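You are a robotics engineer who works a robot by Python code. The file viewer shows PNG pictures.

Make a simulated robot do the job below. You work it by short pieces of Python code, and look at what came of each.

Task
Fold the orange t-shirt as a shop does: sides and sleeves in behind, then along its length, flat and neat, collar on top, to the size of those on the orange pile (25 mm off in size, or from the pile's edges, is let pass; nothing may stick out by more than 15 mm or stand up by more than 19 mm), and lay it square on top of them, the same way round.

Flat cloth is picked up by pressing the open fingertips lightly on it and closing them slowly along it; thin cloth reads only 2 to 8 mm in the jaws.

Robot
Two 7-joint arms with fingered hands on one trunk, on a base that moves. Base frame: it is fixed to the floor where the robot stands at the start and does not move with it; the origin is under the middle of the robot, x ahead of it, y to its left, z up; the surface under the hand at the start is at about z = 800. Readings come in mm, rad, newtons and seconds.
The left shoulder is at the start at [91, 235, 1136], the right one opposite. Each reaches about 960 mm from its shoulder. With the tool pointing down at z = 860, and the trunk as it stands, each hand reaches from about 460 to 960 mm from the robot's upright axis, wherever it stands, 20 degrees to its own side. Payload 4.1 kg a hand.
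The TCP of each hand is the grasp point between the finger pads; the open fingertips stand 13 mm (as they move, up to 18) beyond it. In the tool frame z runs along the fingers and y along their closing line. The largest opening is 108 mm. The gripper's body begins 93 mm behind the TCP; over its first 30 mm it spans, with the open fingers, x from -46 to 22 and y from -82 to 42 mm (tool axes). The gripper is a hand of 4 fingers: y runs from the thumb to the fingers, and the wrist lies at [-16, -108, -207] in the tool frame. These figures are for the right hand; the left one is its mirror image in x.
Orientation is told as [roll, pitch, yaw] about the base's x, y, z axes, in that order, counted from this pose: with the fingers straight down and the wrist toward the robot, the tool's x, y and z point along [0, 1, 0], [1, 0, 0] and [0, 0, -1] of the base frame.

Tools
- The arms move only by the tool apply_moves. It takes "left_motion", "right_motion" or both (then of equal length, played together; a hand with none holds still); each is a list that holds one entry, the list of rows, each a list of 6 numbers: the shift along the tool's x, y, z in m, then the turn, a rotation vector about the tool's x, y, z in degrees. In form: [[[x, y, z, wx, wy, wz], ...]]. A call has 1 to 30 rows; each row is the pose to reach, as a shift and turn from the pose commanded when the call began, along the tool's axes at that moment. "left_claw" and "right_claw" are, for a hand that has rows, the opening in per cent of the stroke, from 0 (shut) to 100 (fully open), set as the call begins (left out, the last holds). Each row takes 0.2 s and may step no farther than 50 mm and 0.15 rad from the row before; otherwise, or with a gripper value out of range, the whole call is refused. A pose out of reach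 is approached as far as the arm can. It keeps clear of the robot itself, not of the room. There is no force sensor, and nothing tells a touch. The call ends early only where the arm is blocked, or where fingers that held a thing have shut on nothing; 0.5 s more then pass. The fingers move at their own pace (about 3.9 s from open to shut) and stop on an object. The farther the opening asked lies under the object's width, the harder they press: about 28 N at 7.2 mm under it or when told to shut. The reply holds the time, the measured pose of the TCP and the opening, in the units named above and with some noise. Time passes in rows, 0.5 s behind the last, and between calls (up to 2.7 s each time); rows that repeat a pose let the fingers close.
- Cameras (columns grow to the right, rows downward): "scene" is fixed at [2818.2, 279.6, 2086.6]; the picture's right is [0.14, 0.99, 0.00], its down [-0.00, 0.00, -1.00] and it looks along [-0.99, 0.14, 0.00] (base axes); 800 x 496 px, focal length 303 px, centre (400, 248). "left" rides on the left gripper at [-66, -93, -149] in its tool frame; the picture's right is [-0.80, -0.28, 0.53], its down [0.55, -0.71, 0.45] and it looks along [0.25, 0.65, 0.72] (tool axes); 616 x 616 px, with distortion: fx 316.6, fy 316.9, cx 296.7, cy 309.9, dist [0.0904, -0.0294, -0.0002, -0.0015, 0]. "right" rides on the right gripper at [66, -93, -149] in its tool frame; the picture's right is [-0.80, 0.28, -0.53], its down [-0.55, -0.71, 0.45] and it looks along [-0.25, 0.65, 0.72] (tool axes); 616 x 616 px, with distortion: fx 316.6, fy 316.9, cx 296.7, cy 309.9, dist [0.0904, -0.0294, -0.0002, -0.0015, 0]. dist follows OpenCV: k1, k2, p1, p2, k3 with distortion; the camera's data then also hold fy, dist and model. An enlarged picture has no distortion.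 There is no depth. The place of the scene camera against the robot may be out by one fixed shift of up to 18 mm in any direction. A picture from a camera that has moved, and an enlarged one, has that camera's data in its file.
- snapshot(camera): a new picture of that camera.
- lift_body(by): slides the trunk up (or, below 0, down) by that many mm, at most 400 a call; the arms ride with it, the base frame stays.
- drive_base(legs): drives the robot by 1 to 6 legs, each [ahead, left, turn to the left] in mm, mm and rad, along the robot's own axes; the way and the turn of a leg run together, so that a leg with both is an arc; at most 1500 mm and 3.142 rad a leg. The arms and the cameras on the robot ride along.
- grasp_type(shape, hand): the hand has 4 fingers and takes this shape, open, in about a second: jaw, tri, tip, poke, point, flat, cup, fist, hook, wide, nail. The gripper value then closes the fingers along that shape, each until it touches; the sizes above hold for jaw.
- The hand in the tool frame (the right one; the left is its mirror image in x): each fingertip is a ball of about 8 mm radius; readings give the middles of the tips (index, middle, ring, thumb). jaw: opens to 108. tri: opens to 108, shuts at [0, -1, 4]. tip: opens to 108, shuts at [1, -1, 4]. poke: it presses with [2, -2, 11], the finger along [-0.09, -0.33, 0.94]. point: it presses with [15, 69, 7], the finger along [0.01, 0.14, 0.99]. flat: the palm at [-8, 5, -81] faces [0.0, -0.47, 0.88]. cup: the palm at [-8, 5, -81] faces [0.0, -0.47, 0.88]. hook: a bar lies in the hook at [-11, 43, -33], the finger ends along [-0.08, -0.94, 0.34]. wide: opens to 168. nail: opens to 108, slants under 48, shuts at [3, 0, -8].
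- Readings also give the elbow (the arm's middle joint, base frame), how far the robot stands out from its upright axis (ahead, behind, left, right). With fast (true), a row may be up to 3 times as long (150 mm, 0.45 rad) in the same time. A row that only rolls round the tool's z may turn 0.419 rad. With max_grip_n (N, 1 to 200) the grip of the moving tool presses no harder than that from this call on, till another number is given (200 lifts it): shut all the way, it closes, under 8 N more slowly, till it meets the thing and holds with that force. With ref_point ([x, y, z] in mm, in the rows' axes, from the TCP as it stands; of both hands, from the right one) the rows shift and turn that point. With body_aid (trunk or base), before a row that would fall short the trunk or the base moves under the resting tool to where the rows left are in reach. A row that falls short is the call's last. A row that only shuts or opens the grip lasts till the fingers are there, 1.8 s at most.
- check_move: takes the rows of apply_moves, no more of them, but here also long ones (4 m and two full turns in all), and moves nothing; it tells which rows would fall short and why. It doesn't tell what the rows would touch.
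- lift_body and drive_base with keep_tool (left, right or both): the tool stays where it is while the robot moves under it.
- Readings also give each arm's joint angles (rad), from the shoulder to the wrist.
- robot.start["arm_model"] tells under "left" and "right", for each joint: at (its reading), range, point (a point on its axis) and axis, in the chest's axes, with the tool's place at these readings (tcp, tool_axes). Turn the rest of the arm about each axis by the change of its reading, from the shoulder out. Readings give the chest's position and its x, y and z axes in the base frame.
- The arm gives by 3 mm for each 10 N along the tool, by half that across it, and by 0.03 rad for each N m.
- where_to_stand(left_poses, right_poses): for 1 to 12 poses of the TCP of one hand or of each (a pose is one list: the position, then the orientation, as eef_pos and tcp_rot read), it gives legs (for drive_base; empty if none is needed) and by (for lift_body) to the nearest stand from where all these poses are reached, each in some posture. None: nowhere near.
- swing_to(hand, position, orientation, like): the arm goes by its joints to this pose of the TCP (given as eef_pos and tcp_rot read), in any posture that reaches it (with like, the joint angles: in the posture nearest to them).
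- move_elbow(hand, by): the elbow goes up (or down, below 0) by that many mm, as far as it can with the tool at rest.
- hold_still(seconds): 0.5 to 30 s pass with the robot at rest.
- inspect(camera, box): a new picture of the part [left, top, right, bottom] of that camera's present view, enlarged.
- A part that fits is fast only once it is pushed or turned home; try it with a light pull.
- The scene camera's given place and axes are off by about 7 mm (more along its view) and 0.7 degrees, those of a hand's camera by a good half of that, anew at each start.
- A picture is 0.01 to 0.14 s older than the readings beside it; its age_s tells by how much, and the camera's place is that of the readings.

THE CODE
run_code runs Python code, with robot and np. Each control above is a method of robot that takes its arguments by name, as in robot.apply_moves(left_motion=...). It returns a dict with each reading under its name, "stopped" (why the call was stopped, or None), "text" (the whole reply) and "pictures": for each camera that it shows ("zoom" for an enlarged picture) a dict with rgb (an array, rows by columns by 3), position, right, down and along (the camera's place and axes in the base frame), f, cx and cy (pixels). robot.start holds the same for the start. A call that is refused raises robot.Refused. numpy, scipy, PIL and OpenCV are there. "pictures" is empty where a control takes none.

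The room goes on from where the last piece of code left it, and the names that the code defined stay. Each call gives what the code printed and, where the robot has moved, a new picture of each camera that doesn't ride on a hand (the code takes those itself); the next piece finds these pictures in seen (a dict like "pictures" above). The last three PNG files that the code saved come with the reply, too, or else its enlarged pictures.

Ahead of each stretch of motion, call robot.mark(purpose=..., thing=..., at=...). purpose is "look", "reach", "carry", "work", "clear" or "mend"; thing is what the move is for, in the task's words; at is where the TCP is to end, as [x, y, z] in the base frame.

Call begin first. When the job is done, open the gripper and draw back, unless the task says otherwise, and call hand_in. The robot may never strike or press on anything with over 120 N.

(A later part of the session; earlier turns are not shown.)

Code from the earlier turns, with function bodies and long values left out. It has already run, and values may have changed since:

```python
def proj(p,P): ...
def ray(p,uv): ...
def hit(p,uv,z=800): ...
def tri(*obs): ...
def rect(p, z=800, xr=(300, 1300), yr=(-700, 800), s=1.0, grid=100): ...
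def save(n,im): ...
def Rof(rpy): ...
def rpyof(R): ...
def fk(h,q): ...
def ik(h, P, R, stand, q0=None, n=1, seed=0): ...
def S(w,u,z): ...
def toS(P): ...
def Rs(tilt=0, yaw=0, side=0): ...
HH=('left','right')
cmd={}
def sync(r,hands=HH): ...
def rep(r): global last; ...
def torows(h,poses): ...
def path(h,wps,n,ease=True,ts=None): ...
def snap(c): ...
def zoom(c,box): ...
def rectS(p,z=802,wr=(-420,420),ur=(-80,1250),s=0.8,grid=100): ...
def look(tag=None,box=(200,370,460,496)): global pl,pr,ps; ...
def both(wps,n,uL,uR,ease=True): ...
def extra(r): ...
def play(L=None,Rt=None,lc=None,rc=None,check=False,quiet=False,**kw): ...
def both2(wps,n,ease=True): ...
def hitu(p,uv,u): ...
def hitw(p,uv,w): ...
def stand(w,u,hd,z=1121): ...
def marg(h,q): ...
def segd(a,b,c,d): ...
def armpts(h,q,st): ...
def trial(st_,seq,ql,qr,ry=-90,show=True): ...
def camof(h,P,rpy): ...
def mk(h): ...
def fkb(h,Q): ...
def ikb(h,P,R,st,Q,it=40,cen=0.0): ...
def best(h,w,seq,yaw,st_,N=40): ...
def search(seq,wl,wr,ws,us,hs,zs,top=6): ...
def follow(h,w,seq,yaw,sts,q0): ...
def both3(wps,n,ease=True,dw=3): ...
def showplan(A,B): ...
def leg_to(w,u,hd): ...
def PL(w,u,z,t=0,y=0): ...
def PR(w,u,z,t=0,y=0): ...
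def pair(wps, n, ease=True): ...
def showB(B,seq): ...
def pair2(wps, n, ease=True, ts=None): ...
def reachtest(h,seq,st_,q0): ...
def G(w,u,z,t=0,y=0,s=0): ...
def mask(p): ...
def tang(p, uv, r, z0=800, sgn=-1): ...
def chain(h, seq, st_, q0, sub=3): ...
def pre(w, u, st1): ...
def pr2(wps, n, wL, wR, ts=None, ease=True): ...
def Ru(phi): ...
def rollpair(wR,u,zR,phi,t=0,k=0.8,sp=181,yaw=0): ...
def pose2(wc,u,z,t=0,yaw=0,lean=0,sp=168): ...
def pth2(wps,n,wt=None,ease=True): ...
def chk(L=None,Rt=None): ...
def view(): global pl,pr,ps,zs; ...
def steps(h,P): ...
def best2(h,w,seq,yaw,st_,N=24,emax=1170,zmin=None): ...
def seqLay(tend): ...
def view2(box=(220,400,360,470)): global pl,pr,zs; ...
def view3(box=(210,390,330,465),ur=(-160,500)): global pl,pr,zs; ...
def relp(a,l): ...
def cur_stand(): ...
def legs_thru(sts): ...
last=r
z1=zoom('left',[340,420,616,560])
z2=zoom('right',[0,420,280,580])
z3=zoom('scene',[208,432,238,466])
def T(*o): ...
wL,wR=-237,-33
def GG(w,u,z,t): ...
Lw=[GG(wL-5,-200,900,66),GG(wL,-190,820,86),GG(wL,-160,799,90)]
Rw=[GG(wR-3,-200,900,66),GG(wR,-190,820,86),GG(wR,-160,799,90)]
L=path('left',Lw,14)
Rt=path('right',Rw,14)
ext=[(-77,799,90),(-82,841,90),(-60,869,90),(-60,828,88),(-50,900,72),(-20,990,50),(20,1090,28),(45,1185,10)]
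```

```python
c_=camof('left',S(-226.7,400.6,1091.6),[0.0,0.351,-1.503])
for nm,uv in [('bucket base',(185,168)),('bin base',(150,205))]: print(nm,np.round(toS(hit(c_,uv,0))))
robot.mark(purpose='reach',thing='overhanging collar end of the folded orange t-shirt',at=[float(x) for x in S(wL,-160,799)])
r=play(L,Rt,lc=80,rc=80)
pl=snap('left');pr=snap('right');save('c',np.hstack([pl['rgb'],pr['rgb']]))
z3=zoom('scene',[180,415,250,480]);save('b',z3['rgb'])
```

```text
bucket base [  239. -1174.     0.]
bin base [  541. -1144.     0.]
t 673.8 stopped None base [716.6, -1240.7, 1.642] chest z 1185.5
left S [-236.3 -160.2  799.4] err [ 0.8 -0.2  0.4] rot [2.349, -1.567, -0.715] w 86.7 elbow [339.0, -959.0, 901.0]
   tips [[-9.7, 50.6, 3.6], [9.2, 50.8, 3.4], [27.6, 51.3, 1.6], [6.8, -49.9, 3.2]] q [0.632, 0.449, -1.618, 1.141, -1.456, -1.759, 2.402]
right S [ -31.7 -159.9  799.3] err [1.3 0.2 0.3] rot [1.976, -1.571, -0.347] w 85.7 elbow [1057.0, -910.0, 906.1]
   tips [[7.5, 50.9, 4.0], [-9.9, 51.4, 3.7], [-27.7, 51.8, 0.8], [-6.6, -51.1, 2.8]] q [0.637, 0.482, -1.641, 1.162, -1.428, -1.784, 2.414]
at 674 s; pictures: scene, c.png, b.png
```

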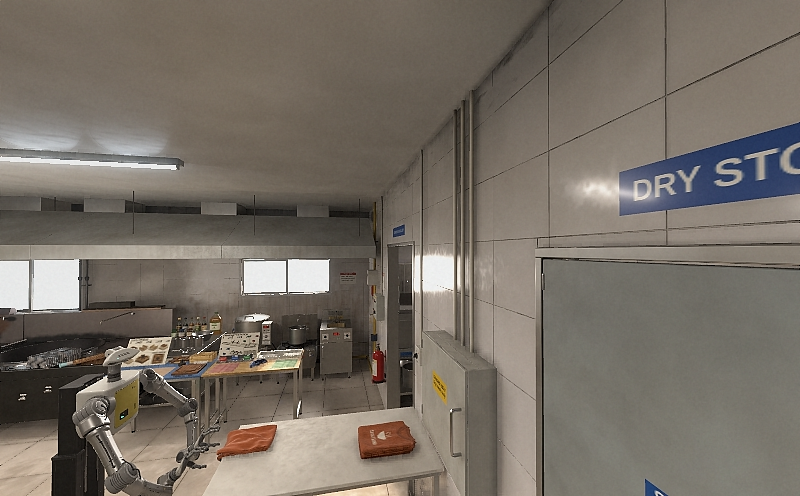

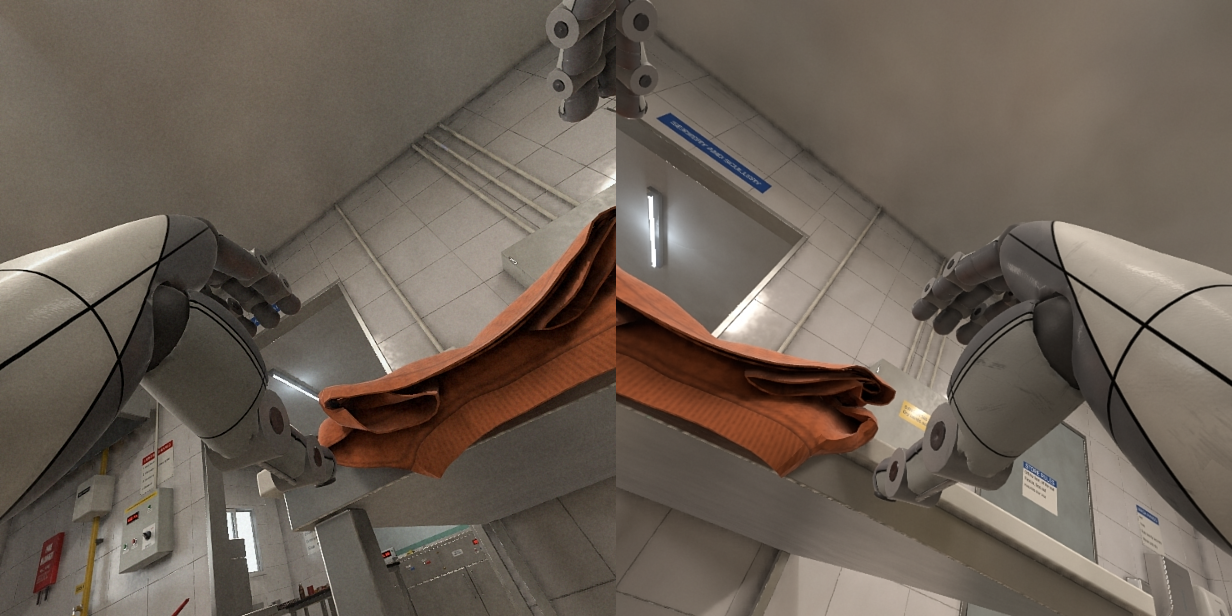

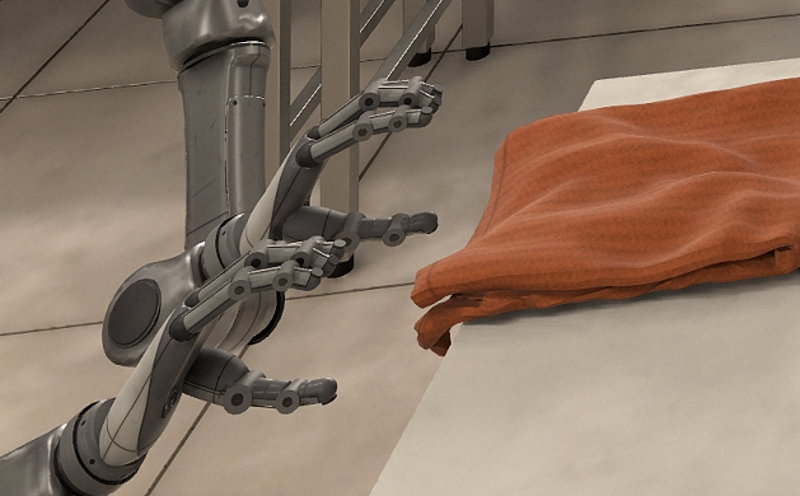

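```python
y1=zoom('left',[250,350,480,560]);save('a',y1['rgb'])
y2=zoom('right',[100,330,330,540]);save('b',y2['rgb'])
print('near collar tip',T((z1,(399,375)),(pl,(437,478))))
print('near shoulder corner',T((z1,(190,384)),(pl,(331,455))))
print('near hem corner',T((z1,(205,330)),(pl,(326,403))))
print('far collar tip',T((z2,(213,447)),(pr,(782-616,476))))
print('far shoulder corner',T((z2,(415,392)),(pr,(877-616,428))))
print('far hem corner',T((z2,(467,340)),(pr,(895-616,397))))
```

```text
near collar tip (array([-209.,  -72.,  740.]), ([0.4, 0.4],))
near shoulder corner (array([-271.,  -81.,  778.]), ([3.1, 3.1],))
near hem corner (array([-252.,  -96.,  806.]), ([0.9, 0.9],))
far collar tip (array([-61., -90., 740.]), ([2.6, 2.6],))
far shoulder corner (array([-13., -88., 790.]), ([0.3, 0.3],))
far hem corner (array([ -8., -89., 817.]), ([0.1, 0.1],))
at 674 s; pictures: a.png, b.png
```

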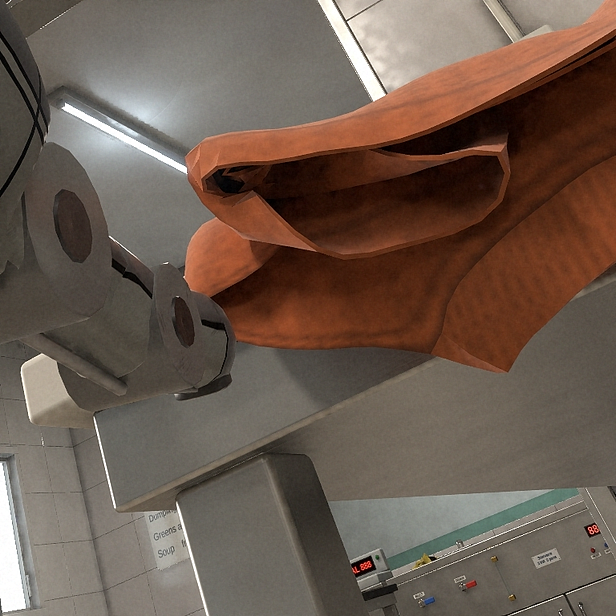

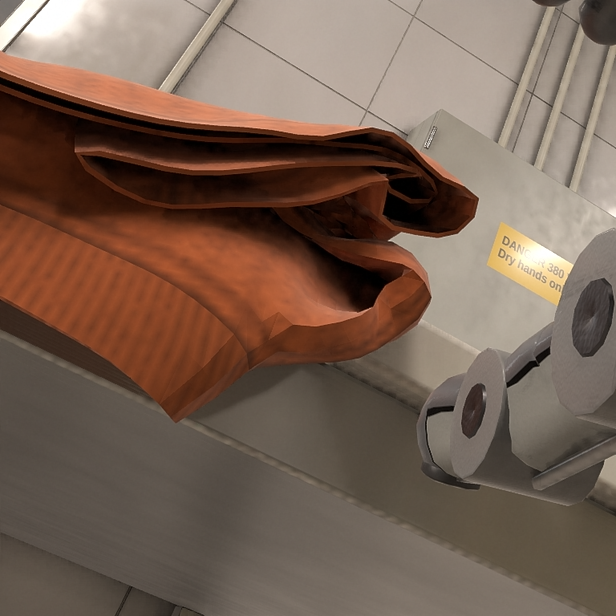

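```python
def tipS(h,i):
    p=np.array(last[h+'_eef_pos'])+cmd[h][1]@np.array(last[h+'_fingertips'][i]);return p
for h,uv in (('right',(338,392)),('left',(438,222))):
    P=tipS(h,3);Sx=toS(P);print(h,np.round(Sx,1),'front u',round(Sx[1]+8,1),'scene says',np.round(hitw(z3,uv,Sx[0]),1), 'proj',np.round(proj(z3,P)))
for uv in [(462,324),(372,494),(580,110),(596,81)]: print(np.round(toS(hit(z3,uv,800)),1))
print('far hem corner',np.round(hitw(z3,(412,300),-10)),'hem at -40',np.round(hitw(z3,(417,272),-45)),'near hem',np.round(hitw(z3,(497,152),-235)))
for h,y in (('left',y1),('right',y2)): print(h,np.round(proj(y,tipS(h,3))))
```

```text
right [ -25.1 -157.1  748.2] front u -149.1 scene says [ -25.1 -159.   746.1] proj [341. 389.]
left [-243.1 -157.   749.5] front u -149.0 scene says [-243.1 -160.2  746.6] proj [442. 218.]
[ -6.2 -61.4 800. ]
[179.2 -59.4 800. ]
[-303.9  -60.4  800. ]
[-351.5  -60.2  800. ]
far hem corner [ -10. -100.  822.] hem at -40 [ -45. -108.  823.] near hem [-235. -109.  808.]
left [194. 357.]
right [466. 415.]
at 674 s; pictures: none, as the robot has not moved
```

```python
wL,wR=-238,-32
thL=[(-90,749),(-63,750),(-66,758),(-80,778),(-86,800),(-84,814)]
thR=[(-90,751),(-63,755),(-66,768),(-78,785),(-84,803),(-82,815)]
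ts=[0,.2,.4,.52,.68,.85,1]
L=path('left',[GG(wL,u-3,z+50,90) for u,z in thL],18,ease=False,ts=ts);Rt=path('right',[GG(wR,u-3,z+51,90) for u,z in thR],18,ease=False,ts=ts)
print(steps('left',L),steps('right',Rt));c=chk(L,Rt);print(c)
def view4():
    global pl,pr,z3
    pl=snap('left');pr=snap('right');save('c',np.hstack([pl['rgb'],pr['rgb']]))
    z3=zoom('scene',[190,410,260,475]);save('b',z3['rgb'])
    y1=zoom('left',[230,260,480,510]);y2=zoom('right',[136,260,386,510]);save('a',np.hstack([y1['rgb'],y2['rgb']]))
if c.startswith('every'):
    robot.mark(purpose='reach',thing='overhanging collar end of the folded orange t-shirt',at=[float(x) for x in S(wL,-60,828)])
    r=play(L,Rt);view4()
```

```text
(np.float64(23.1), np.float64(0.0)) (np.float64(23.1), np.float64(0.0))
every row is in reach
t 677.9 stopped None base [716.6, -1240.7, 1.642] chest z 1185.6
left S [-237.6  -87.7  864.4] err [ 0.5 -0.7  0.4] rot [1.119, -1.571, 0.515] w 86.7 elbow [327.0, -923.0, 939.0]
   tips [[-9.7, 50.6, 3.6], [9.2, 50.8, 3.4], [27.6, 51.3, 1.6], [6.1, -51.0, 4.0]] q [0.75, 0.501, -1.545, 1.196, -1.384, -1.63, 2.382]
right S [-31.2 -85.4 866.2] err [ 0.8 -0.4  0.2] rot [0.826, -1.571, 0.805] w 86.0 elbow [1064.0, -871.0, 946.0]
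   tips [[7.5, 50.9, 4.0], [-9.9, 51.4, 3.7], [-27.7, 51.8, 0.8], [-6.6, -51.1, 2.8]] q [0.759, 0.538, -1.571, 1.218, -1.354, -1.651, 2.395]
at 678 s; pictures: scene, c.png, b.png, a.png
```

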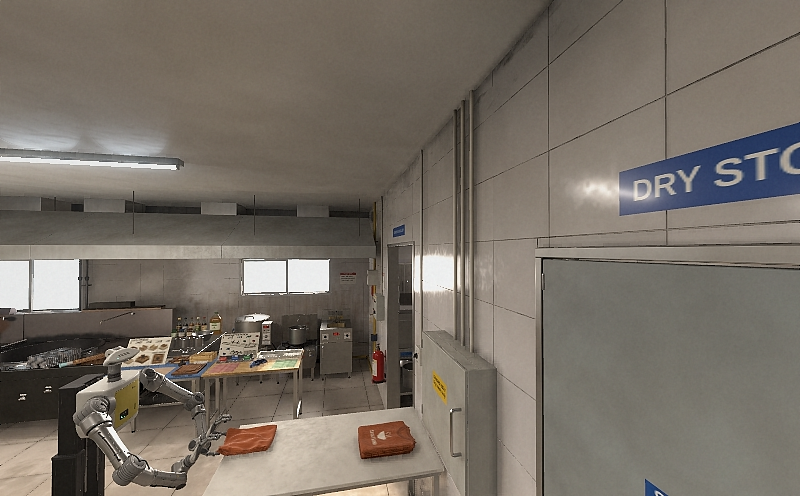

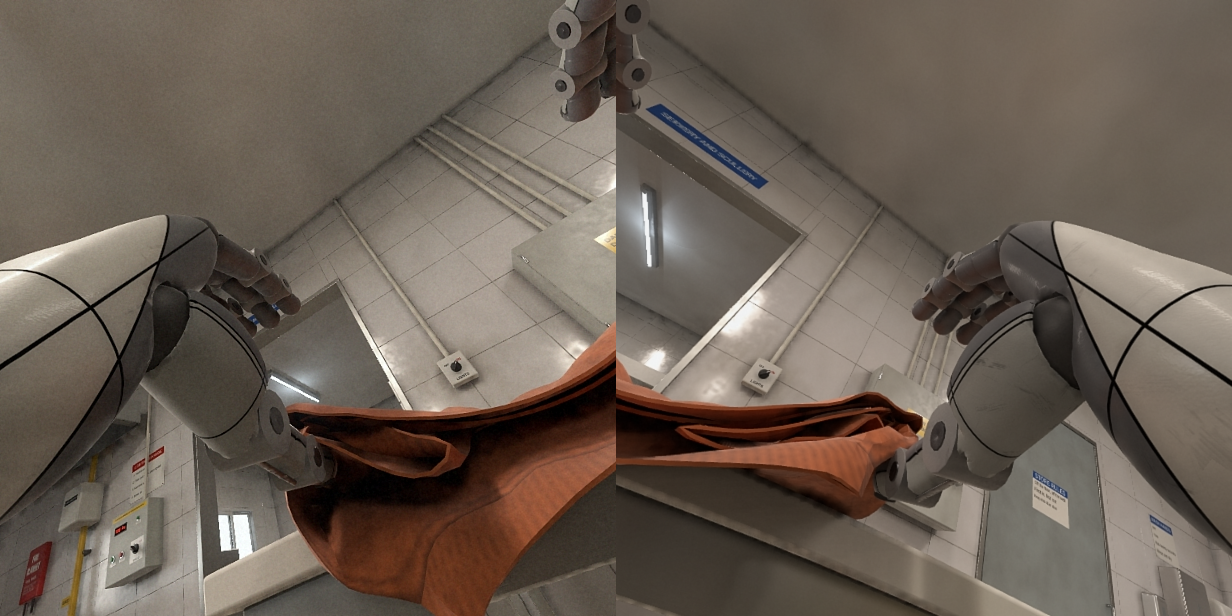

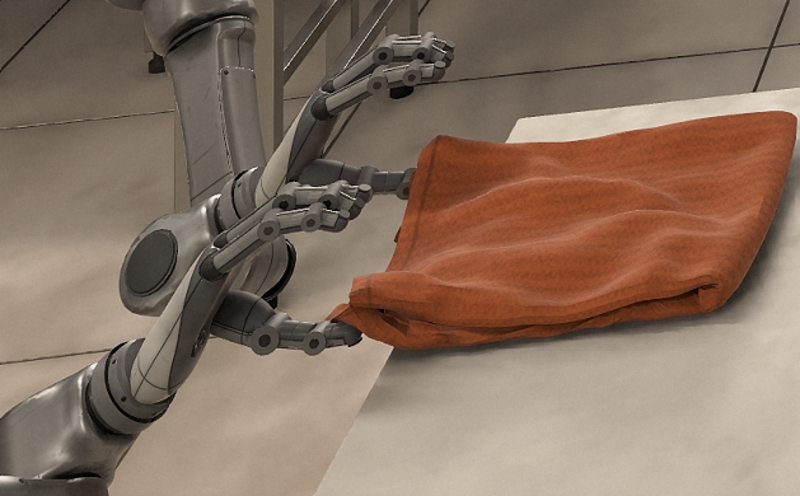

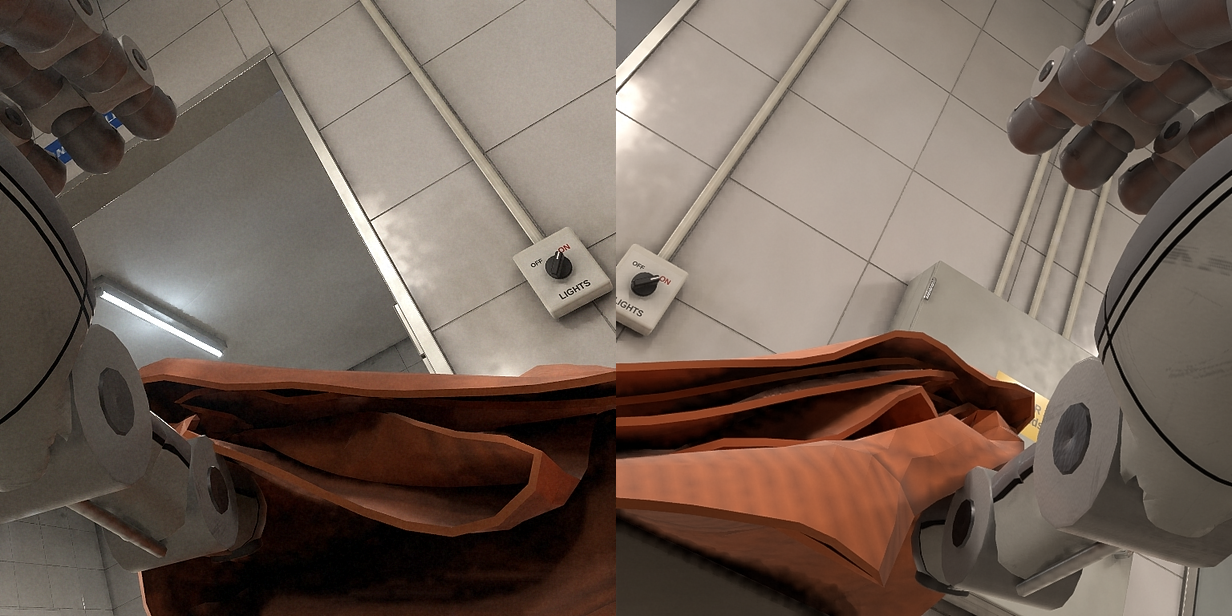

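```python
robot.mark(purpose='mend',thing='left thumb back out to get under the near shoulder',at=[float(x) for x in S(wL,-115,797)])
L=path('left',[GG(wL,-122,858,90),GG(wL,-132,825,90),GG(wL,-118,797,90)],10)
c=chk(L,None);print(c)
if c.startswith('every'):
    plA=pl
    r=play(L,None);view4()
    y1=zoom('left',[230,350,480,560]);save('a',y1['rgb'])
```

```text
every row is in reach
t 680.6 stopped None base [716.6, -1240.7, 1.642] chest z 1185.4
left S [-237.5 -118.7  797.1] err [ 0.5 -0.7  0.1] rot [3.086, -1.569, -1.454] w 86.7 elbow [354.0, -946.0, 904.0]
   tips [[-9.7, 50.6, 3.6], [9.2, 50.8, 3.4], [27.6, 51.3, 1.6], [6.1, -51.0, 4.0]] q [0.665, 0.412, -1.587, 1.016, -1.426, -1.702, 2.489]
right S [-31.1 -85.4 865.9] err [ 0.9 -0.4 -0.1] rot [0.892, -1.571, 0.736] w 86.0 elbow [1064.0, -871.0, 946.0]
   tips [[7.5, 50.9, 4.0], [-9.9, 51.4, 3.7], [-27.7, 51.8, 0.8], [-6.6, -51.1, 2.8]] q [0.759, 0.536, -1.571, 1.218, -1.354, -1.651, 2.395]
at 681 s; pictures: scene, c.png, b.png, a.png
```

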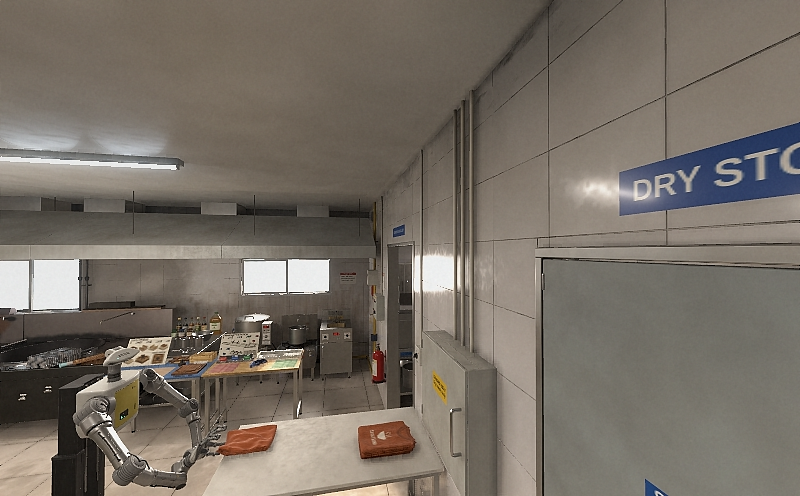

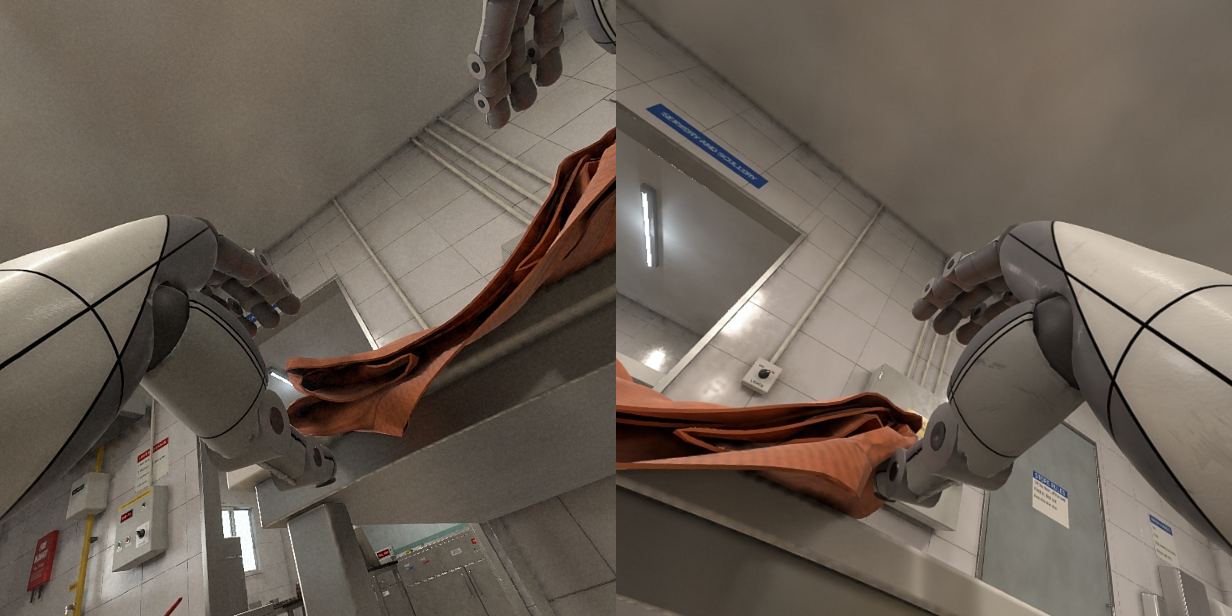

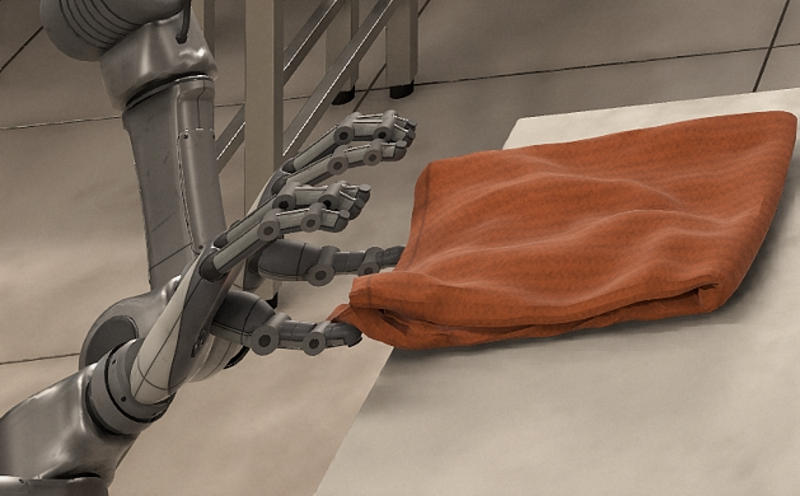

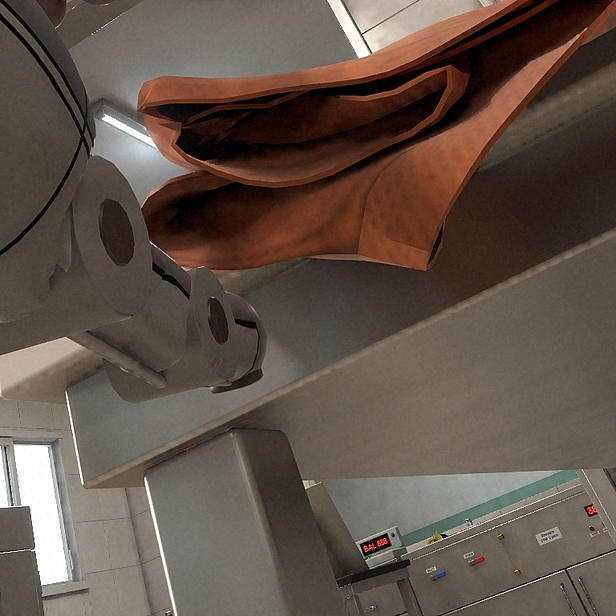

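```python
for nm,uv,w in [('collar tip',(428,268),-208),('collar base',(358,256),-222),('edge',(290,258),-238),('edge2',(220,268),-252),('corner',(145,215),-272),('hem corner',(145,95),-253)]:
    print(nm,[np.round(hitw(y1,uv,w+d)).tolist() for d in (-4,0,4)])
for uv in [(70,392),(85,487)]: print(np.round(hitw(y1,uv,-353)))
```

```text
collar tip [[-212.0, -58.0, 760.0], [-208.0, -79.0, 754.0], [-204.0, -101.0, 748.0]]
collar base [[-226.0, -62.0, 769.0], [-222.0, -77.0, 764.0], [-218.0, -92.0, 759.0]]
edge [[-242.0, -65.0, 775.0], [-238.0, -77.0, 771.0], [-234.0, -89.0, 767.0]]
edge2 [[-256.0, -79.0, 777.0], [-252.0, -88.0, 773.0], [-248.0, -97.0, 770.0]]
corner [[-276.0, -72.0, 804.0], [-272.0, -80.0, 800.0], [-268.0, -87.0, 796.0]]
hem corner [[-257.0, -87.0, 828.0], [-253.0, -96.0, 822.0], [-249.0, -104.0, 817.0]]
[-353.  -17.  788.]
[-353.  -19.  759.]
at 681 s; pictures: none, as the robot has not moved
```

```python
wL=-229
thL=[(-80,749),(-61,752),(-63,765),(-69,782),(-72,792)]
L=path('left',[GG(wL,u-4,z+51,90) for u,z in thL],11,ease=False,ts=[0,.25,.45,.62,.85,1])
c=chk(L,None);print(steps('left',L),c)
if c.startswith('every'):
    robot.mark(purpose='reach',thing='near shoulder of the folded orange t-shirt',at=[float(x) for x in S(wL,-60,868)])
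    r=play(L,None);view4()
    y1=zoom('left',[230,340,480,560]);save('a',y1['rgb'])
```

```text
(np.float64(14.5), np.float64(0.0)) every row is in reach
t 683.2 stopped None base [716.6, -1240.7, 1.642] chest z 1185.4
left S [-228.2  -76.5  843.3] err [ 0.9 -0.4  0.3] rot [0.768, -1.571, 0.866] w 86.7 elbow [350.0, -923.0, 927.0]
   tips [[-9.7, 50.6, 3.6], [9.2, 50.8, 3.4], [27.6, 51.3, 1.6], [6.1, -51.0, 4.0]] q [0.738, 0.435, -1.531, 1.068, -1.398, -1.613, 2.443]
right S [-31.2 -85.5 866. ] err [ 0.8 -0.5  0. ] rot [0.997, -1.571, 0.634] w 86.0 elbow [1064.0, -871.0, 946.0]
   tips [[7.5, 50.9, 4.0], [-9.9, 51.4, 3.7], [-27.7, 51.8, 0.8], [-6.6, -51.1, 2.8]] q [0.759, 0.538, -1.571, 1.218, -1.356, -1.653, 2.395]
at 683 s; pictures: scene, c.png, b.png, a.png
```

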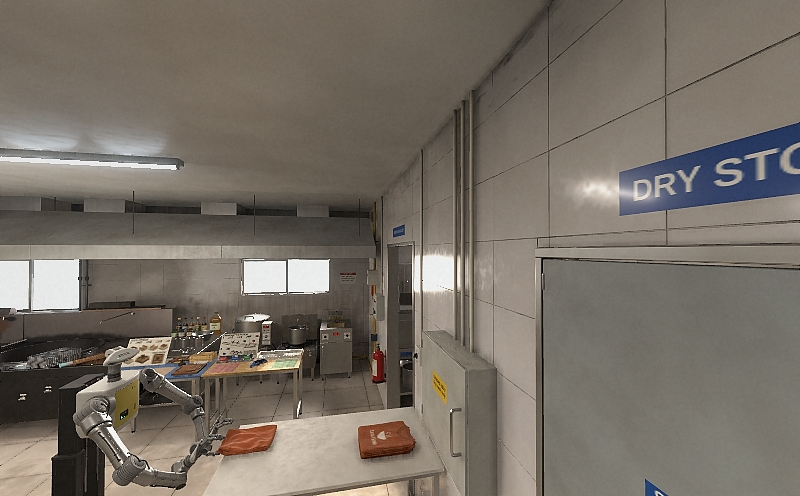

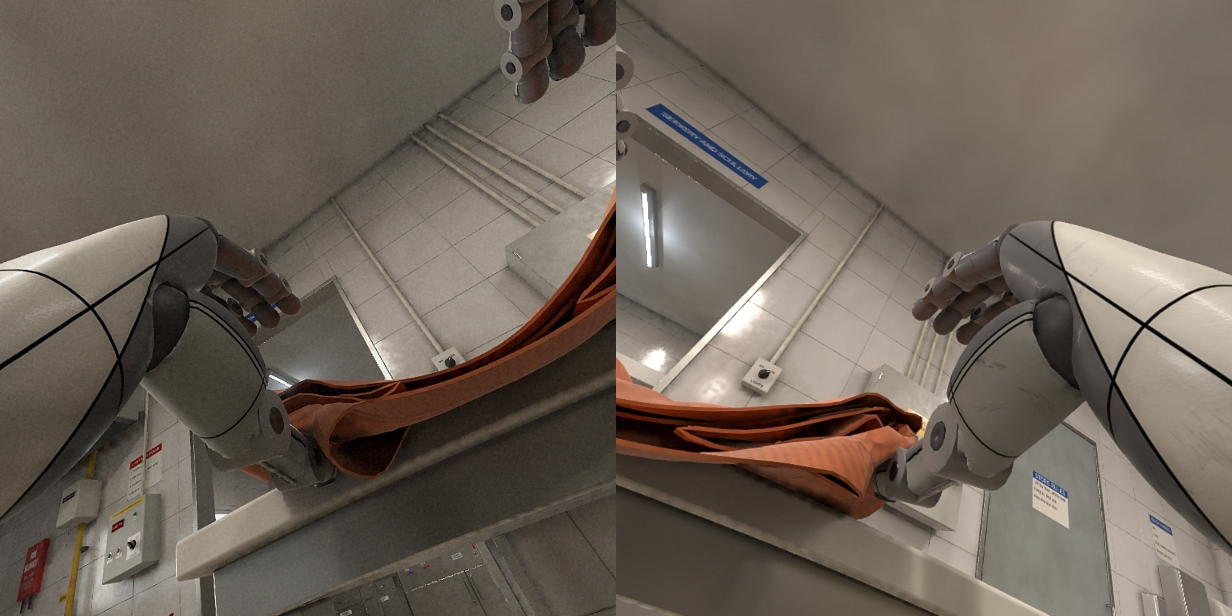

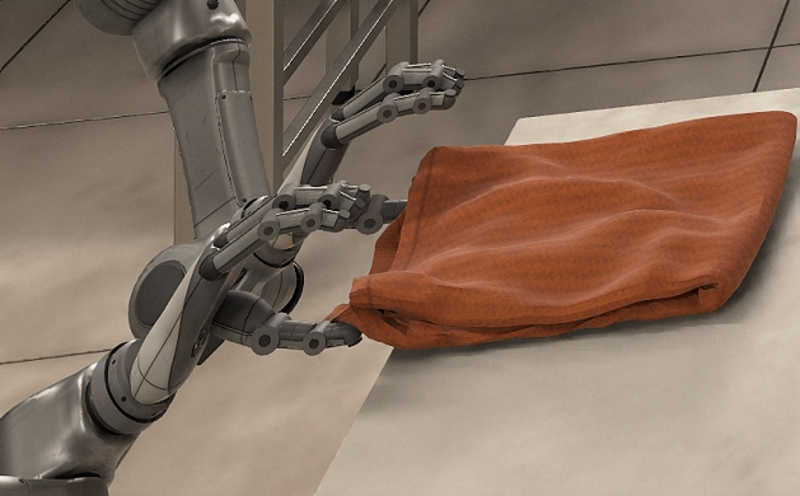

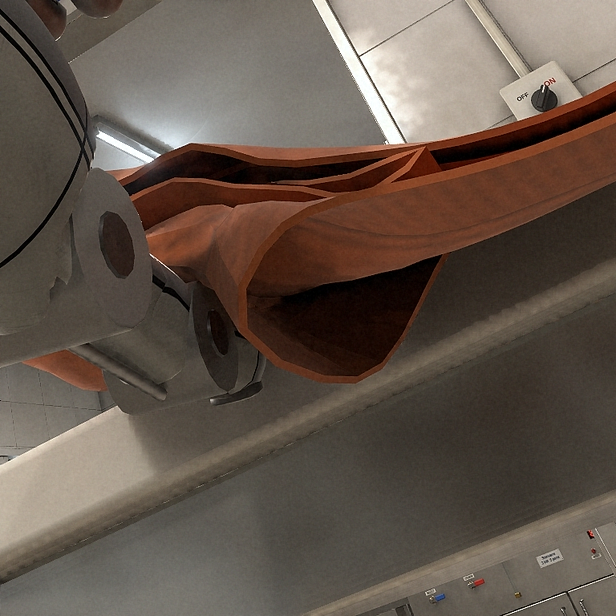

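```python
wL=-237
Lw=[GG(-231,-79,858,90),GG(-235,-76,868,90),GG(wL,-60,869,90)]
Rw=[GG(wR,-84,868,90),GG(wR,-78,869,90),GG(wR,-60,869,90)]
ts=[0,.3,.55,1]
L=path('left',Lw,9,ease=False,ts=ts);Rt=path('right',Rw,9,ease=False,ts=ts)
c=chk(L,Rt);print(c)
if c.startswith('every'):
    r=play(L,Rt);view4()
    y1=zoom('left',[200,340,480,580]);y2=zoom('right',[136,340,416,580]);save('a',np.hstack([y1['rgb'],y2['rgb']]))
```

```text
every row is in reach
t 685.5 stopped None base [716.6, -1240.7, 1.642] chest z 1185.8
left S [-236.3  -60.8  868.9] err [ 0.8 -0.8 -0.1] rot [1.248, -1.571, 0.387] w 86.7 elbow [337.0, -913.0, 943.0]
   tips [[-9.7, 50.6, 3.6], [9.2, 50.8, 3.4], [27.6, 51.3, 1.6], [6.1, -51.0, 4.0]] q [0.778, 0.478, -1.529, 1.122, -1.367, -1.59, 2.426]
right S [-31.4 -60.6 869.9] err [ 0.7 -0.6  0.9] rot [1.171, -1.571, 0.457] w 86.0 elbow [1054.0, -864.0, 950.0]
   tips [[7.5, 50.9, 4.0], [-9.9, 51.4, 3.7], [-27.7, 51.8, 0.8], [-6.6, -51.1, 2.8]] q [0.784, 0.517, -1.552, 1.148, -1.34, -1.613, 2.436]
at 687 s; pictures: scene, c.png, b.png, a.png
```

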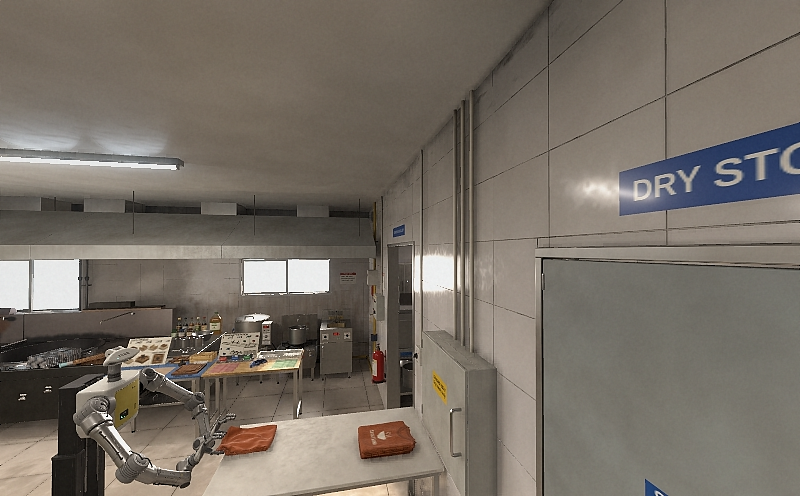

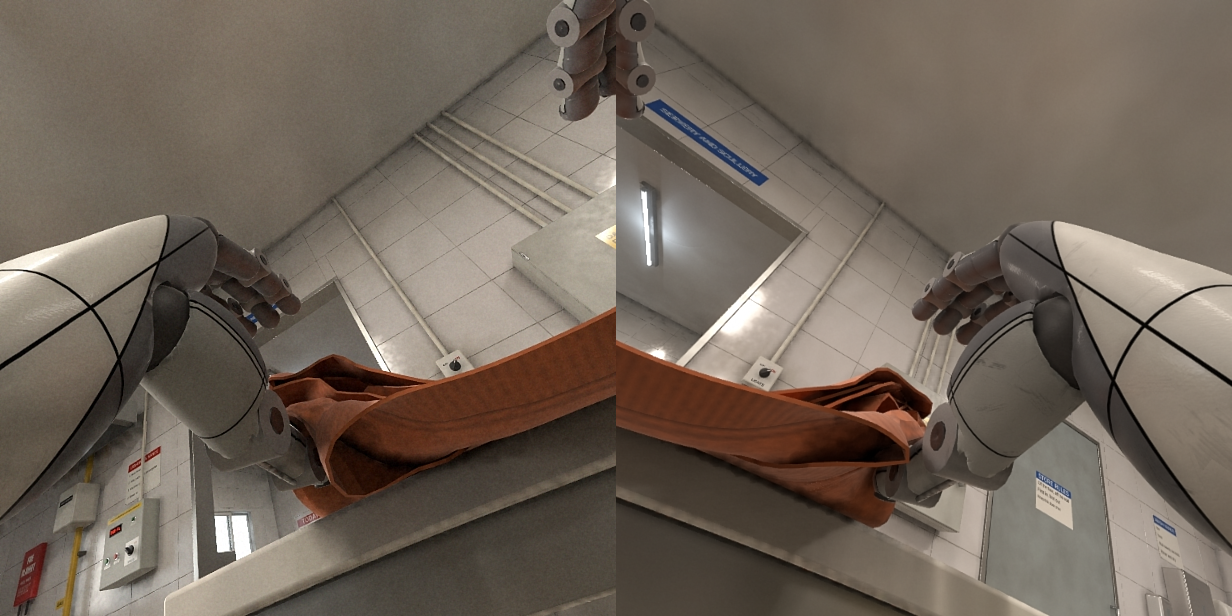

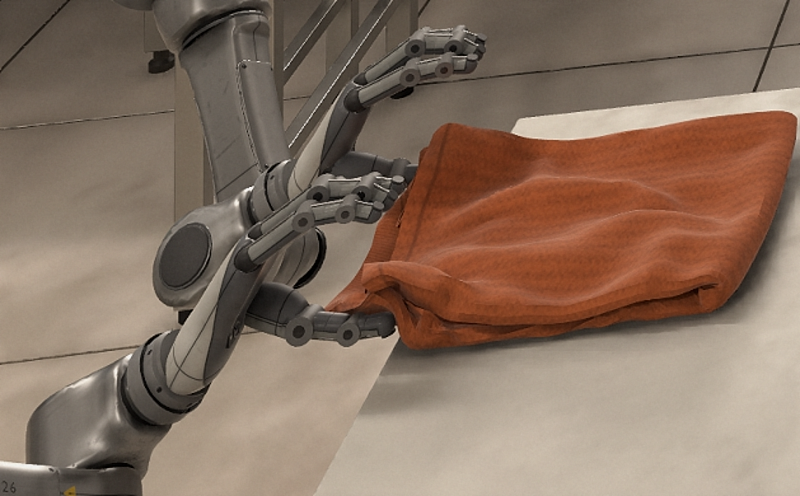

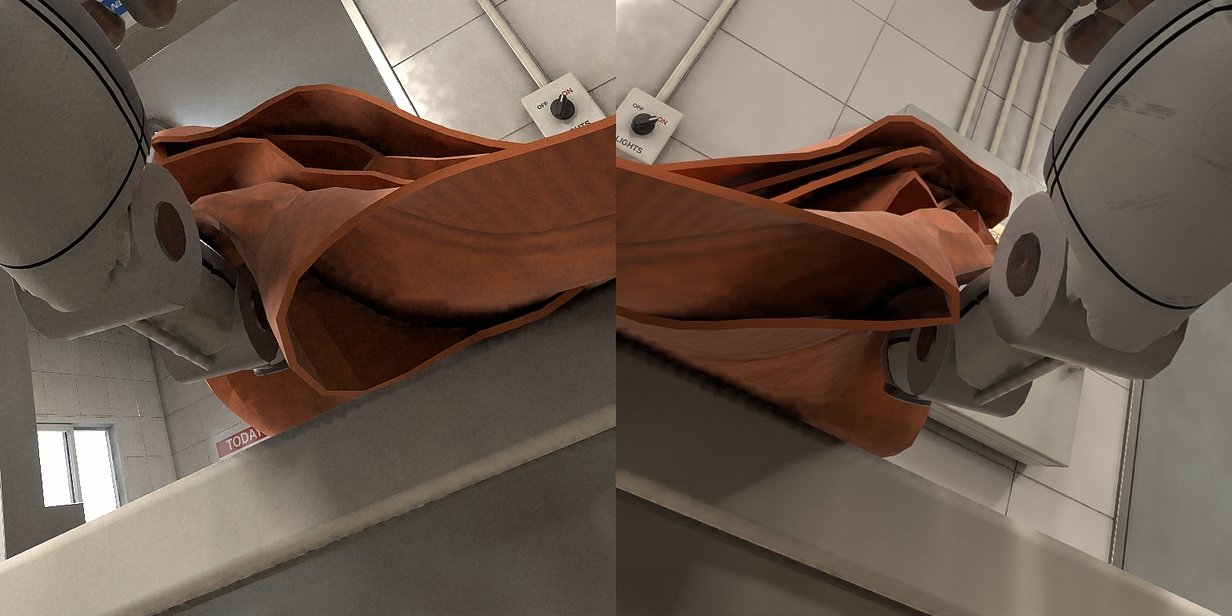

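```python
z4=zoom('scene',[212,420,242,460]);save('b',z4['rgb'])
print(z4['rgb'].shape)
for h in HH: print(h,np.round(toS(tipS(h,3)),1),np.round(proj(z4,tipS(h,3))))
o=np.array
for nm,y,uv,ws in [('L top sheet',y1,(312,88),(-245,-235,-225)),('R top sheet',y2,(279,117),(-50,-40,-30))]:
    for w in ws:
        s_=hitw(y,uv,w);print(nm,np.round(s_),np.round(proj(z4,S(s_[0],s_[1]-10,s_[2]))))
```

```text
(496, 800, 3)
left [-242.4  -56.8  817.9] [516. 148.]
right [-24.8 -57.8 818.8] [374. 401.]
L top sheet [-245.   80.  948.] [ 761. -113.]
L top sheet [-235.   40.  925.] [681. -54.]
L top sheet [-225.    1.  902.] [600.   5.]
R top sheet [-50. -58. 863.] [369. 285.]
R top sheet [-40. -27. 880.] [429. 254.]
R top sheet [-30.   4. 898.] [490. 223.]
at 687 s; pictures: b.png
```

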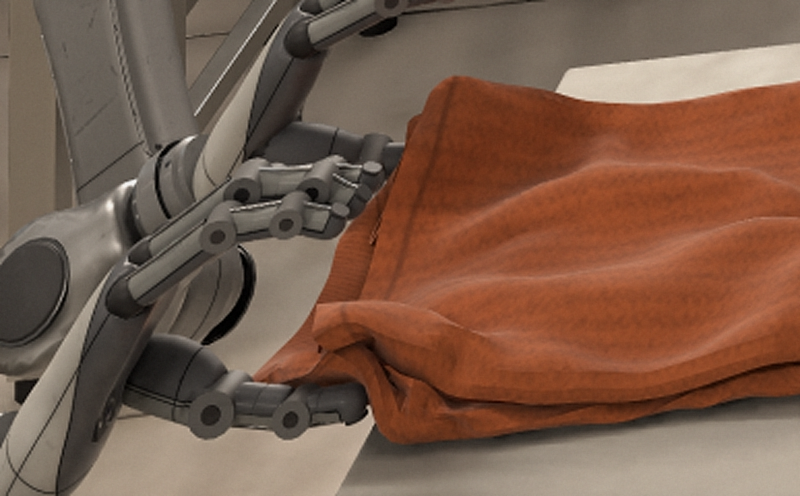

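```python
robot.mark(purpose='reach',thing='grip all layers at the collar end of the folded orange t-shirt',at=[float(x) for x in S(wL,-60,832)])
zz=[869-2.47*(i+1) for i in range(15)]+[832]*2
L=[GG(wL,-60,z,90) for z in zz];Rt=[GG(wR,-60,z,90) for z in zz]
c=chk(L,Rt);print(c)
if c.startswith('every'):
    r=play(L,Rt,lc=0,rc=0);view4()
```

```text
every row is in reach
t 690.9 stopped None base [716.6, -1240.7, 1.642] chest z 1185.8
left S [-236.1  -60.7  832.4] err [ 1.  -0.6  0.4] rot [1.1, -1.571, 0.534] w 0.0 elbow [359.0, -920.0, 926.0]
   tips [[-9.2, 3.1, 4.8], [10.9, 4.7, 6.0], [26.9, 0.1, 0.8], [0.4, -14.3, 3.8]] q [0.745, 0.412, -1.536, 0.972, -1.388, -1.6, 2.513]
right S [-31.3 -60.5 832.4] err [ 0.8 -0.4  0.4] rot [1.009, -1.571, 0.621] w 0.0 elbow [1034.0, -874.0, 931.0]
   tips [[8.9, 5.1, 4.8], [-9.4, 2.0, 5.2], [-27.0, 0.1, -0.5], [0.1, -14.1, 3.4]] q [0.747, 0.45, -1.559, 0.998, -1.361, -1.621, 2.524]
at 692 s; pictures: scene, c.png, b.png, a.png
```

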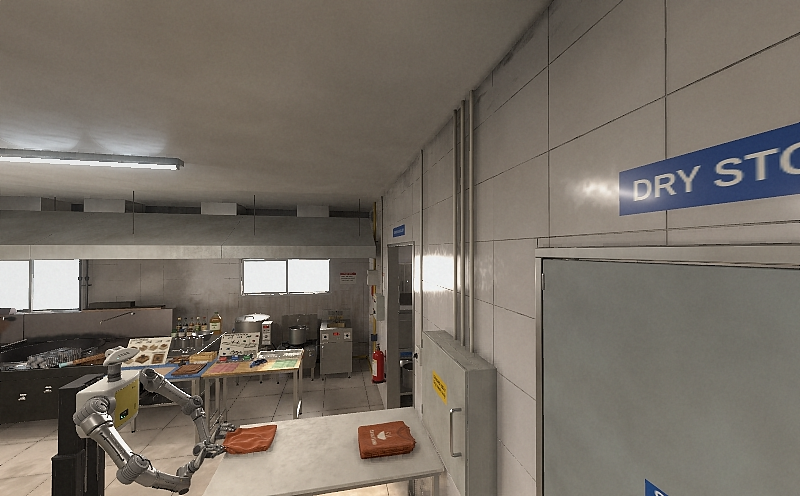

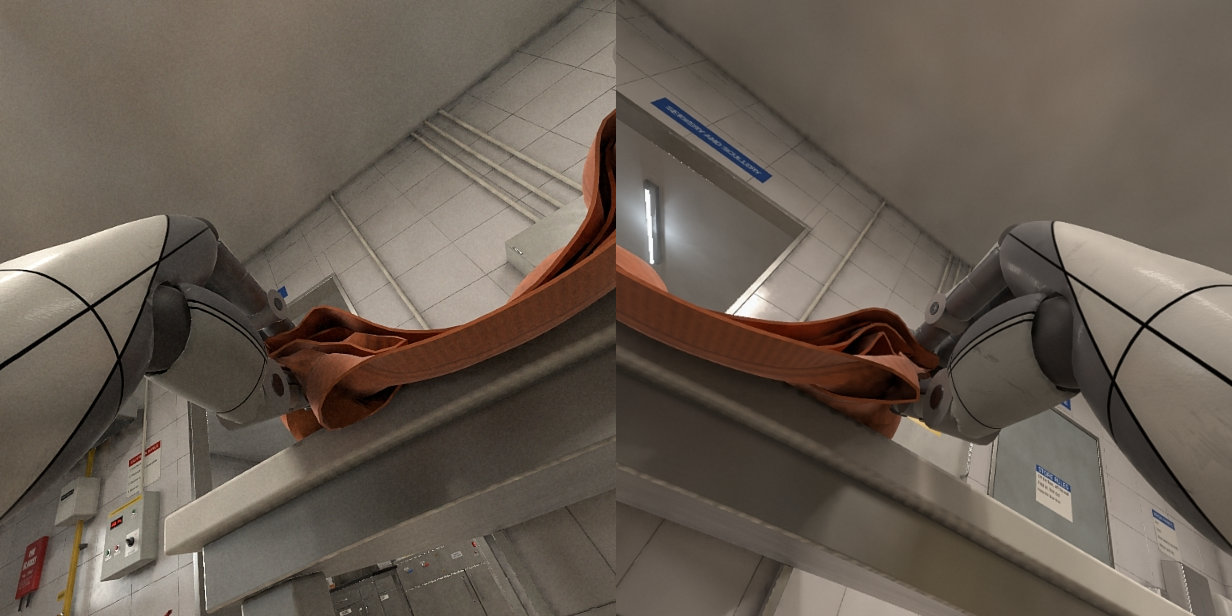

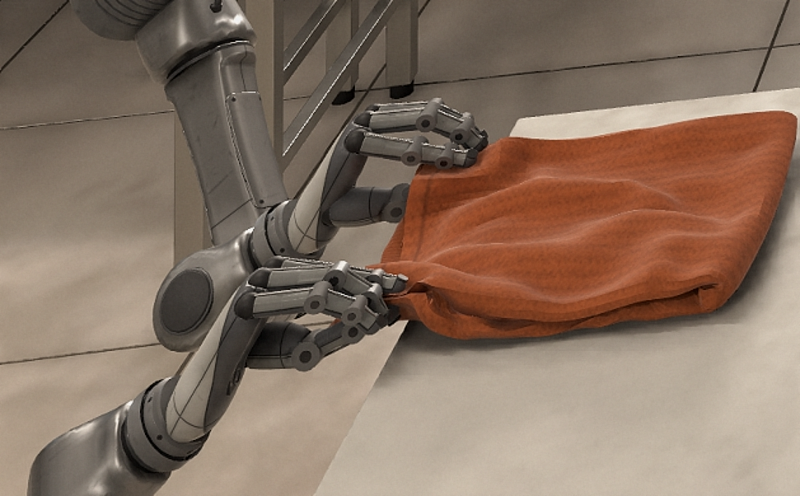

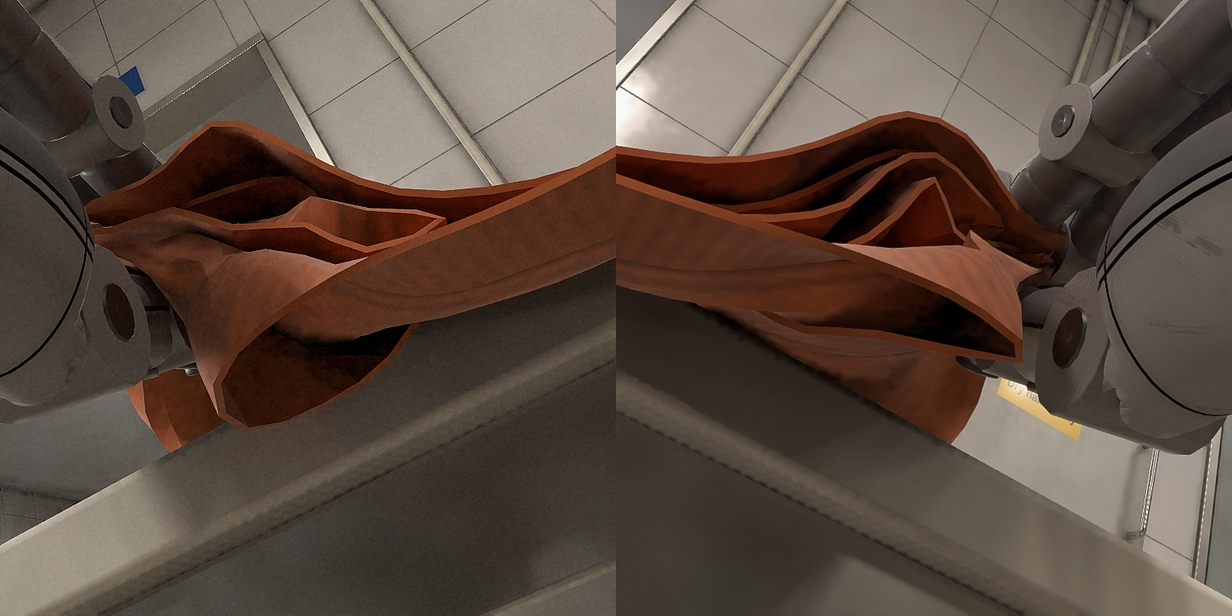

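```python
robot.mark(purpose='carry',thing='folded orange t-shirt: lift it by the collar end',at=[float(x) for x in S(wL,70,1175)])
wp=[(-45,895,75),(0,980,54),(50,1065,32)]
L=path('left',[GG(wL,*e) for e in wp],14);Rt=path('right',[GG(wR,*e) for e in wp],14)
c=chk(L,Rt);print(steps('left',L),c)
ext=[(75,1115,20),(75,1175,10)]
print(chk(L+[GG(wL,*e) for e in ext],Rt+[GG(wR,*e) for e in ext]))
def view5(box):
    global pl,pr,z3
    pl=snap('left');pr=snap('right');save('c',np.hstack([pl['rgb'],pr['rgb']]))
    z3=zoom('scene',list(box));save('b',z3['rgb'])
if c.startswith('every'):
    r=play(L,Rt);view5((190,375,310,470))
```

```text
(np.float64(24.3), np.float64(0.091)) every row is in reach
every row is in reach
t 695.6 stopped None base [716.6, -1240.7, 1.642] chest z 1186.0
left S [-236.5   49.7 1065.2] err [ 0.5 -0.3  0.2] rot [-0.002, -0.56, 1.634] w 0.0 elbow [285.0, -838.0, 1144.0]
   tips [[-11.0, 3.0, 4.6], [10.0, 2.8, 5.4], [26.9, 0.1, 0.8], [0.4, -14.3, 3.8]] q [1.25, 0.752, -1.222, 1.726, 0.218, -1.208, 1.477]
right S [ -31.2   49.2 1065.6] err [ 0.9 -0.8  0.6] rot [0.003, -0.562, 1.634] w 0.0 elbow [1101.0, -789.0, 1159.0]
   tips [[10.9, 5.4, 5.9], [-9.9, -6.2, 0.3], [-27.0, 0.1, -0.5], [1.6, -8.7, 2.6]] q [1.271, 0.817, -1.272, 1.756, 0.23, -1.178, 1.524]
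at 696 s; pictures: scene, c.png, b.png
```

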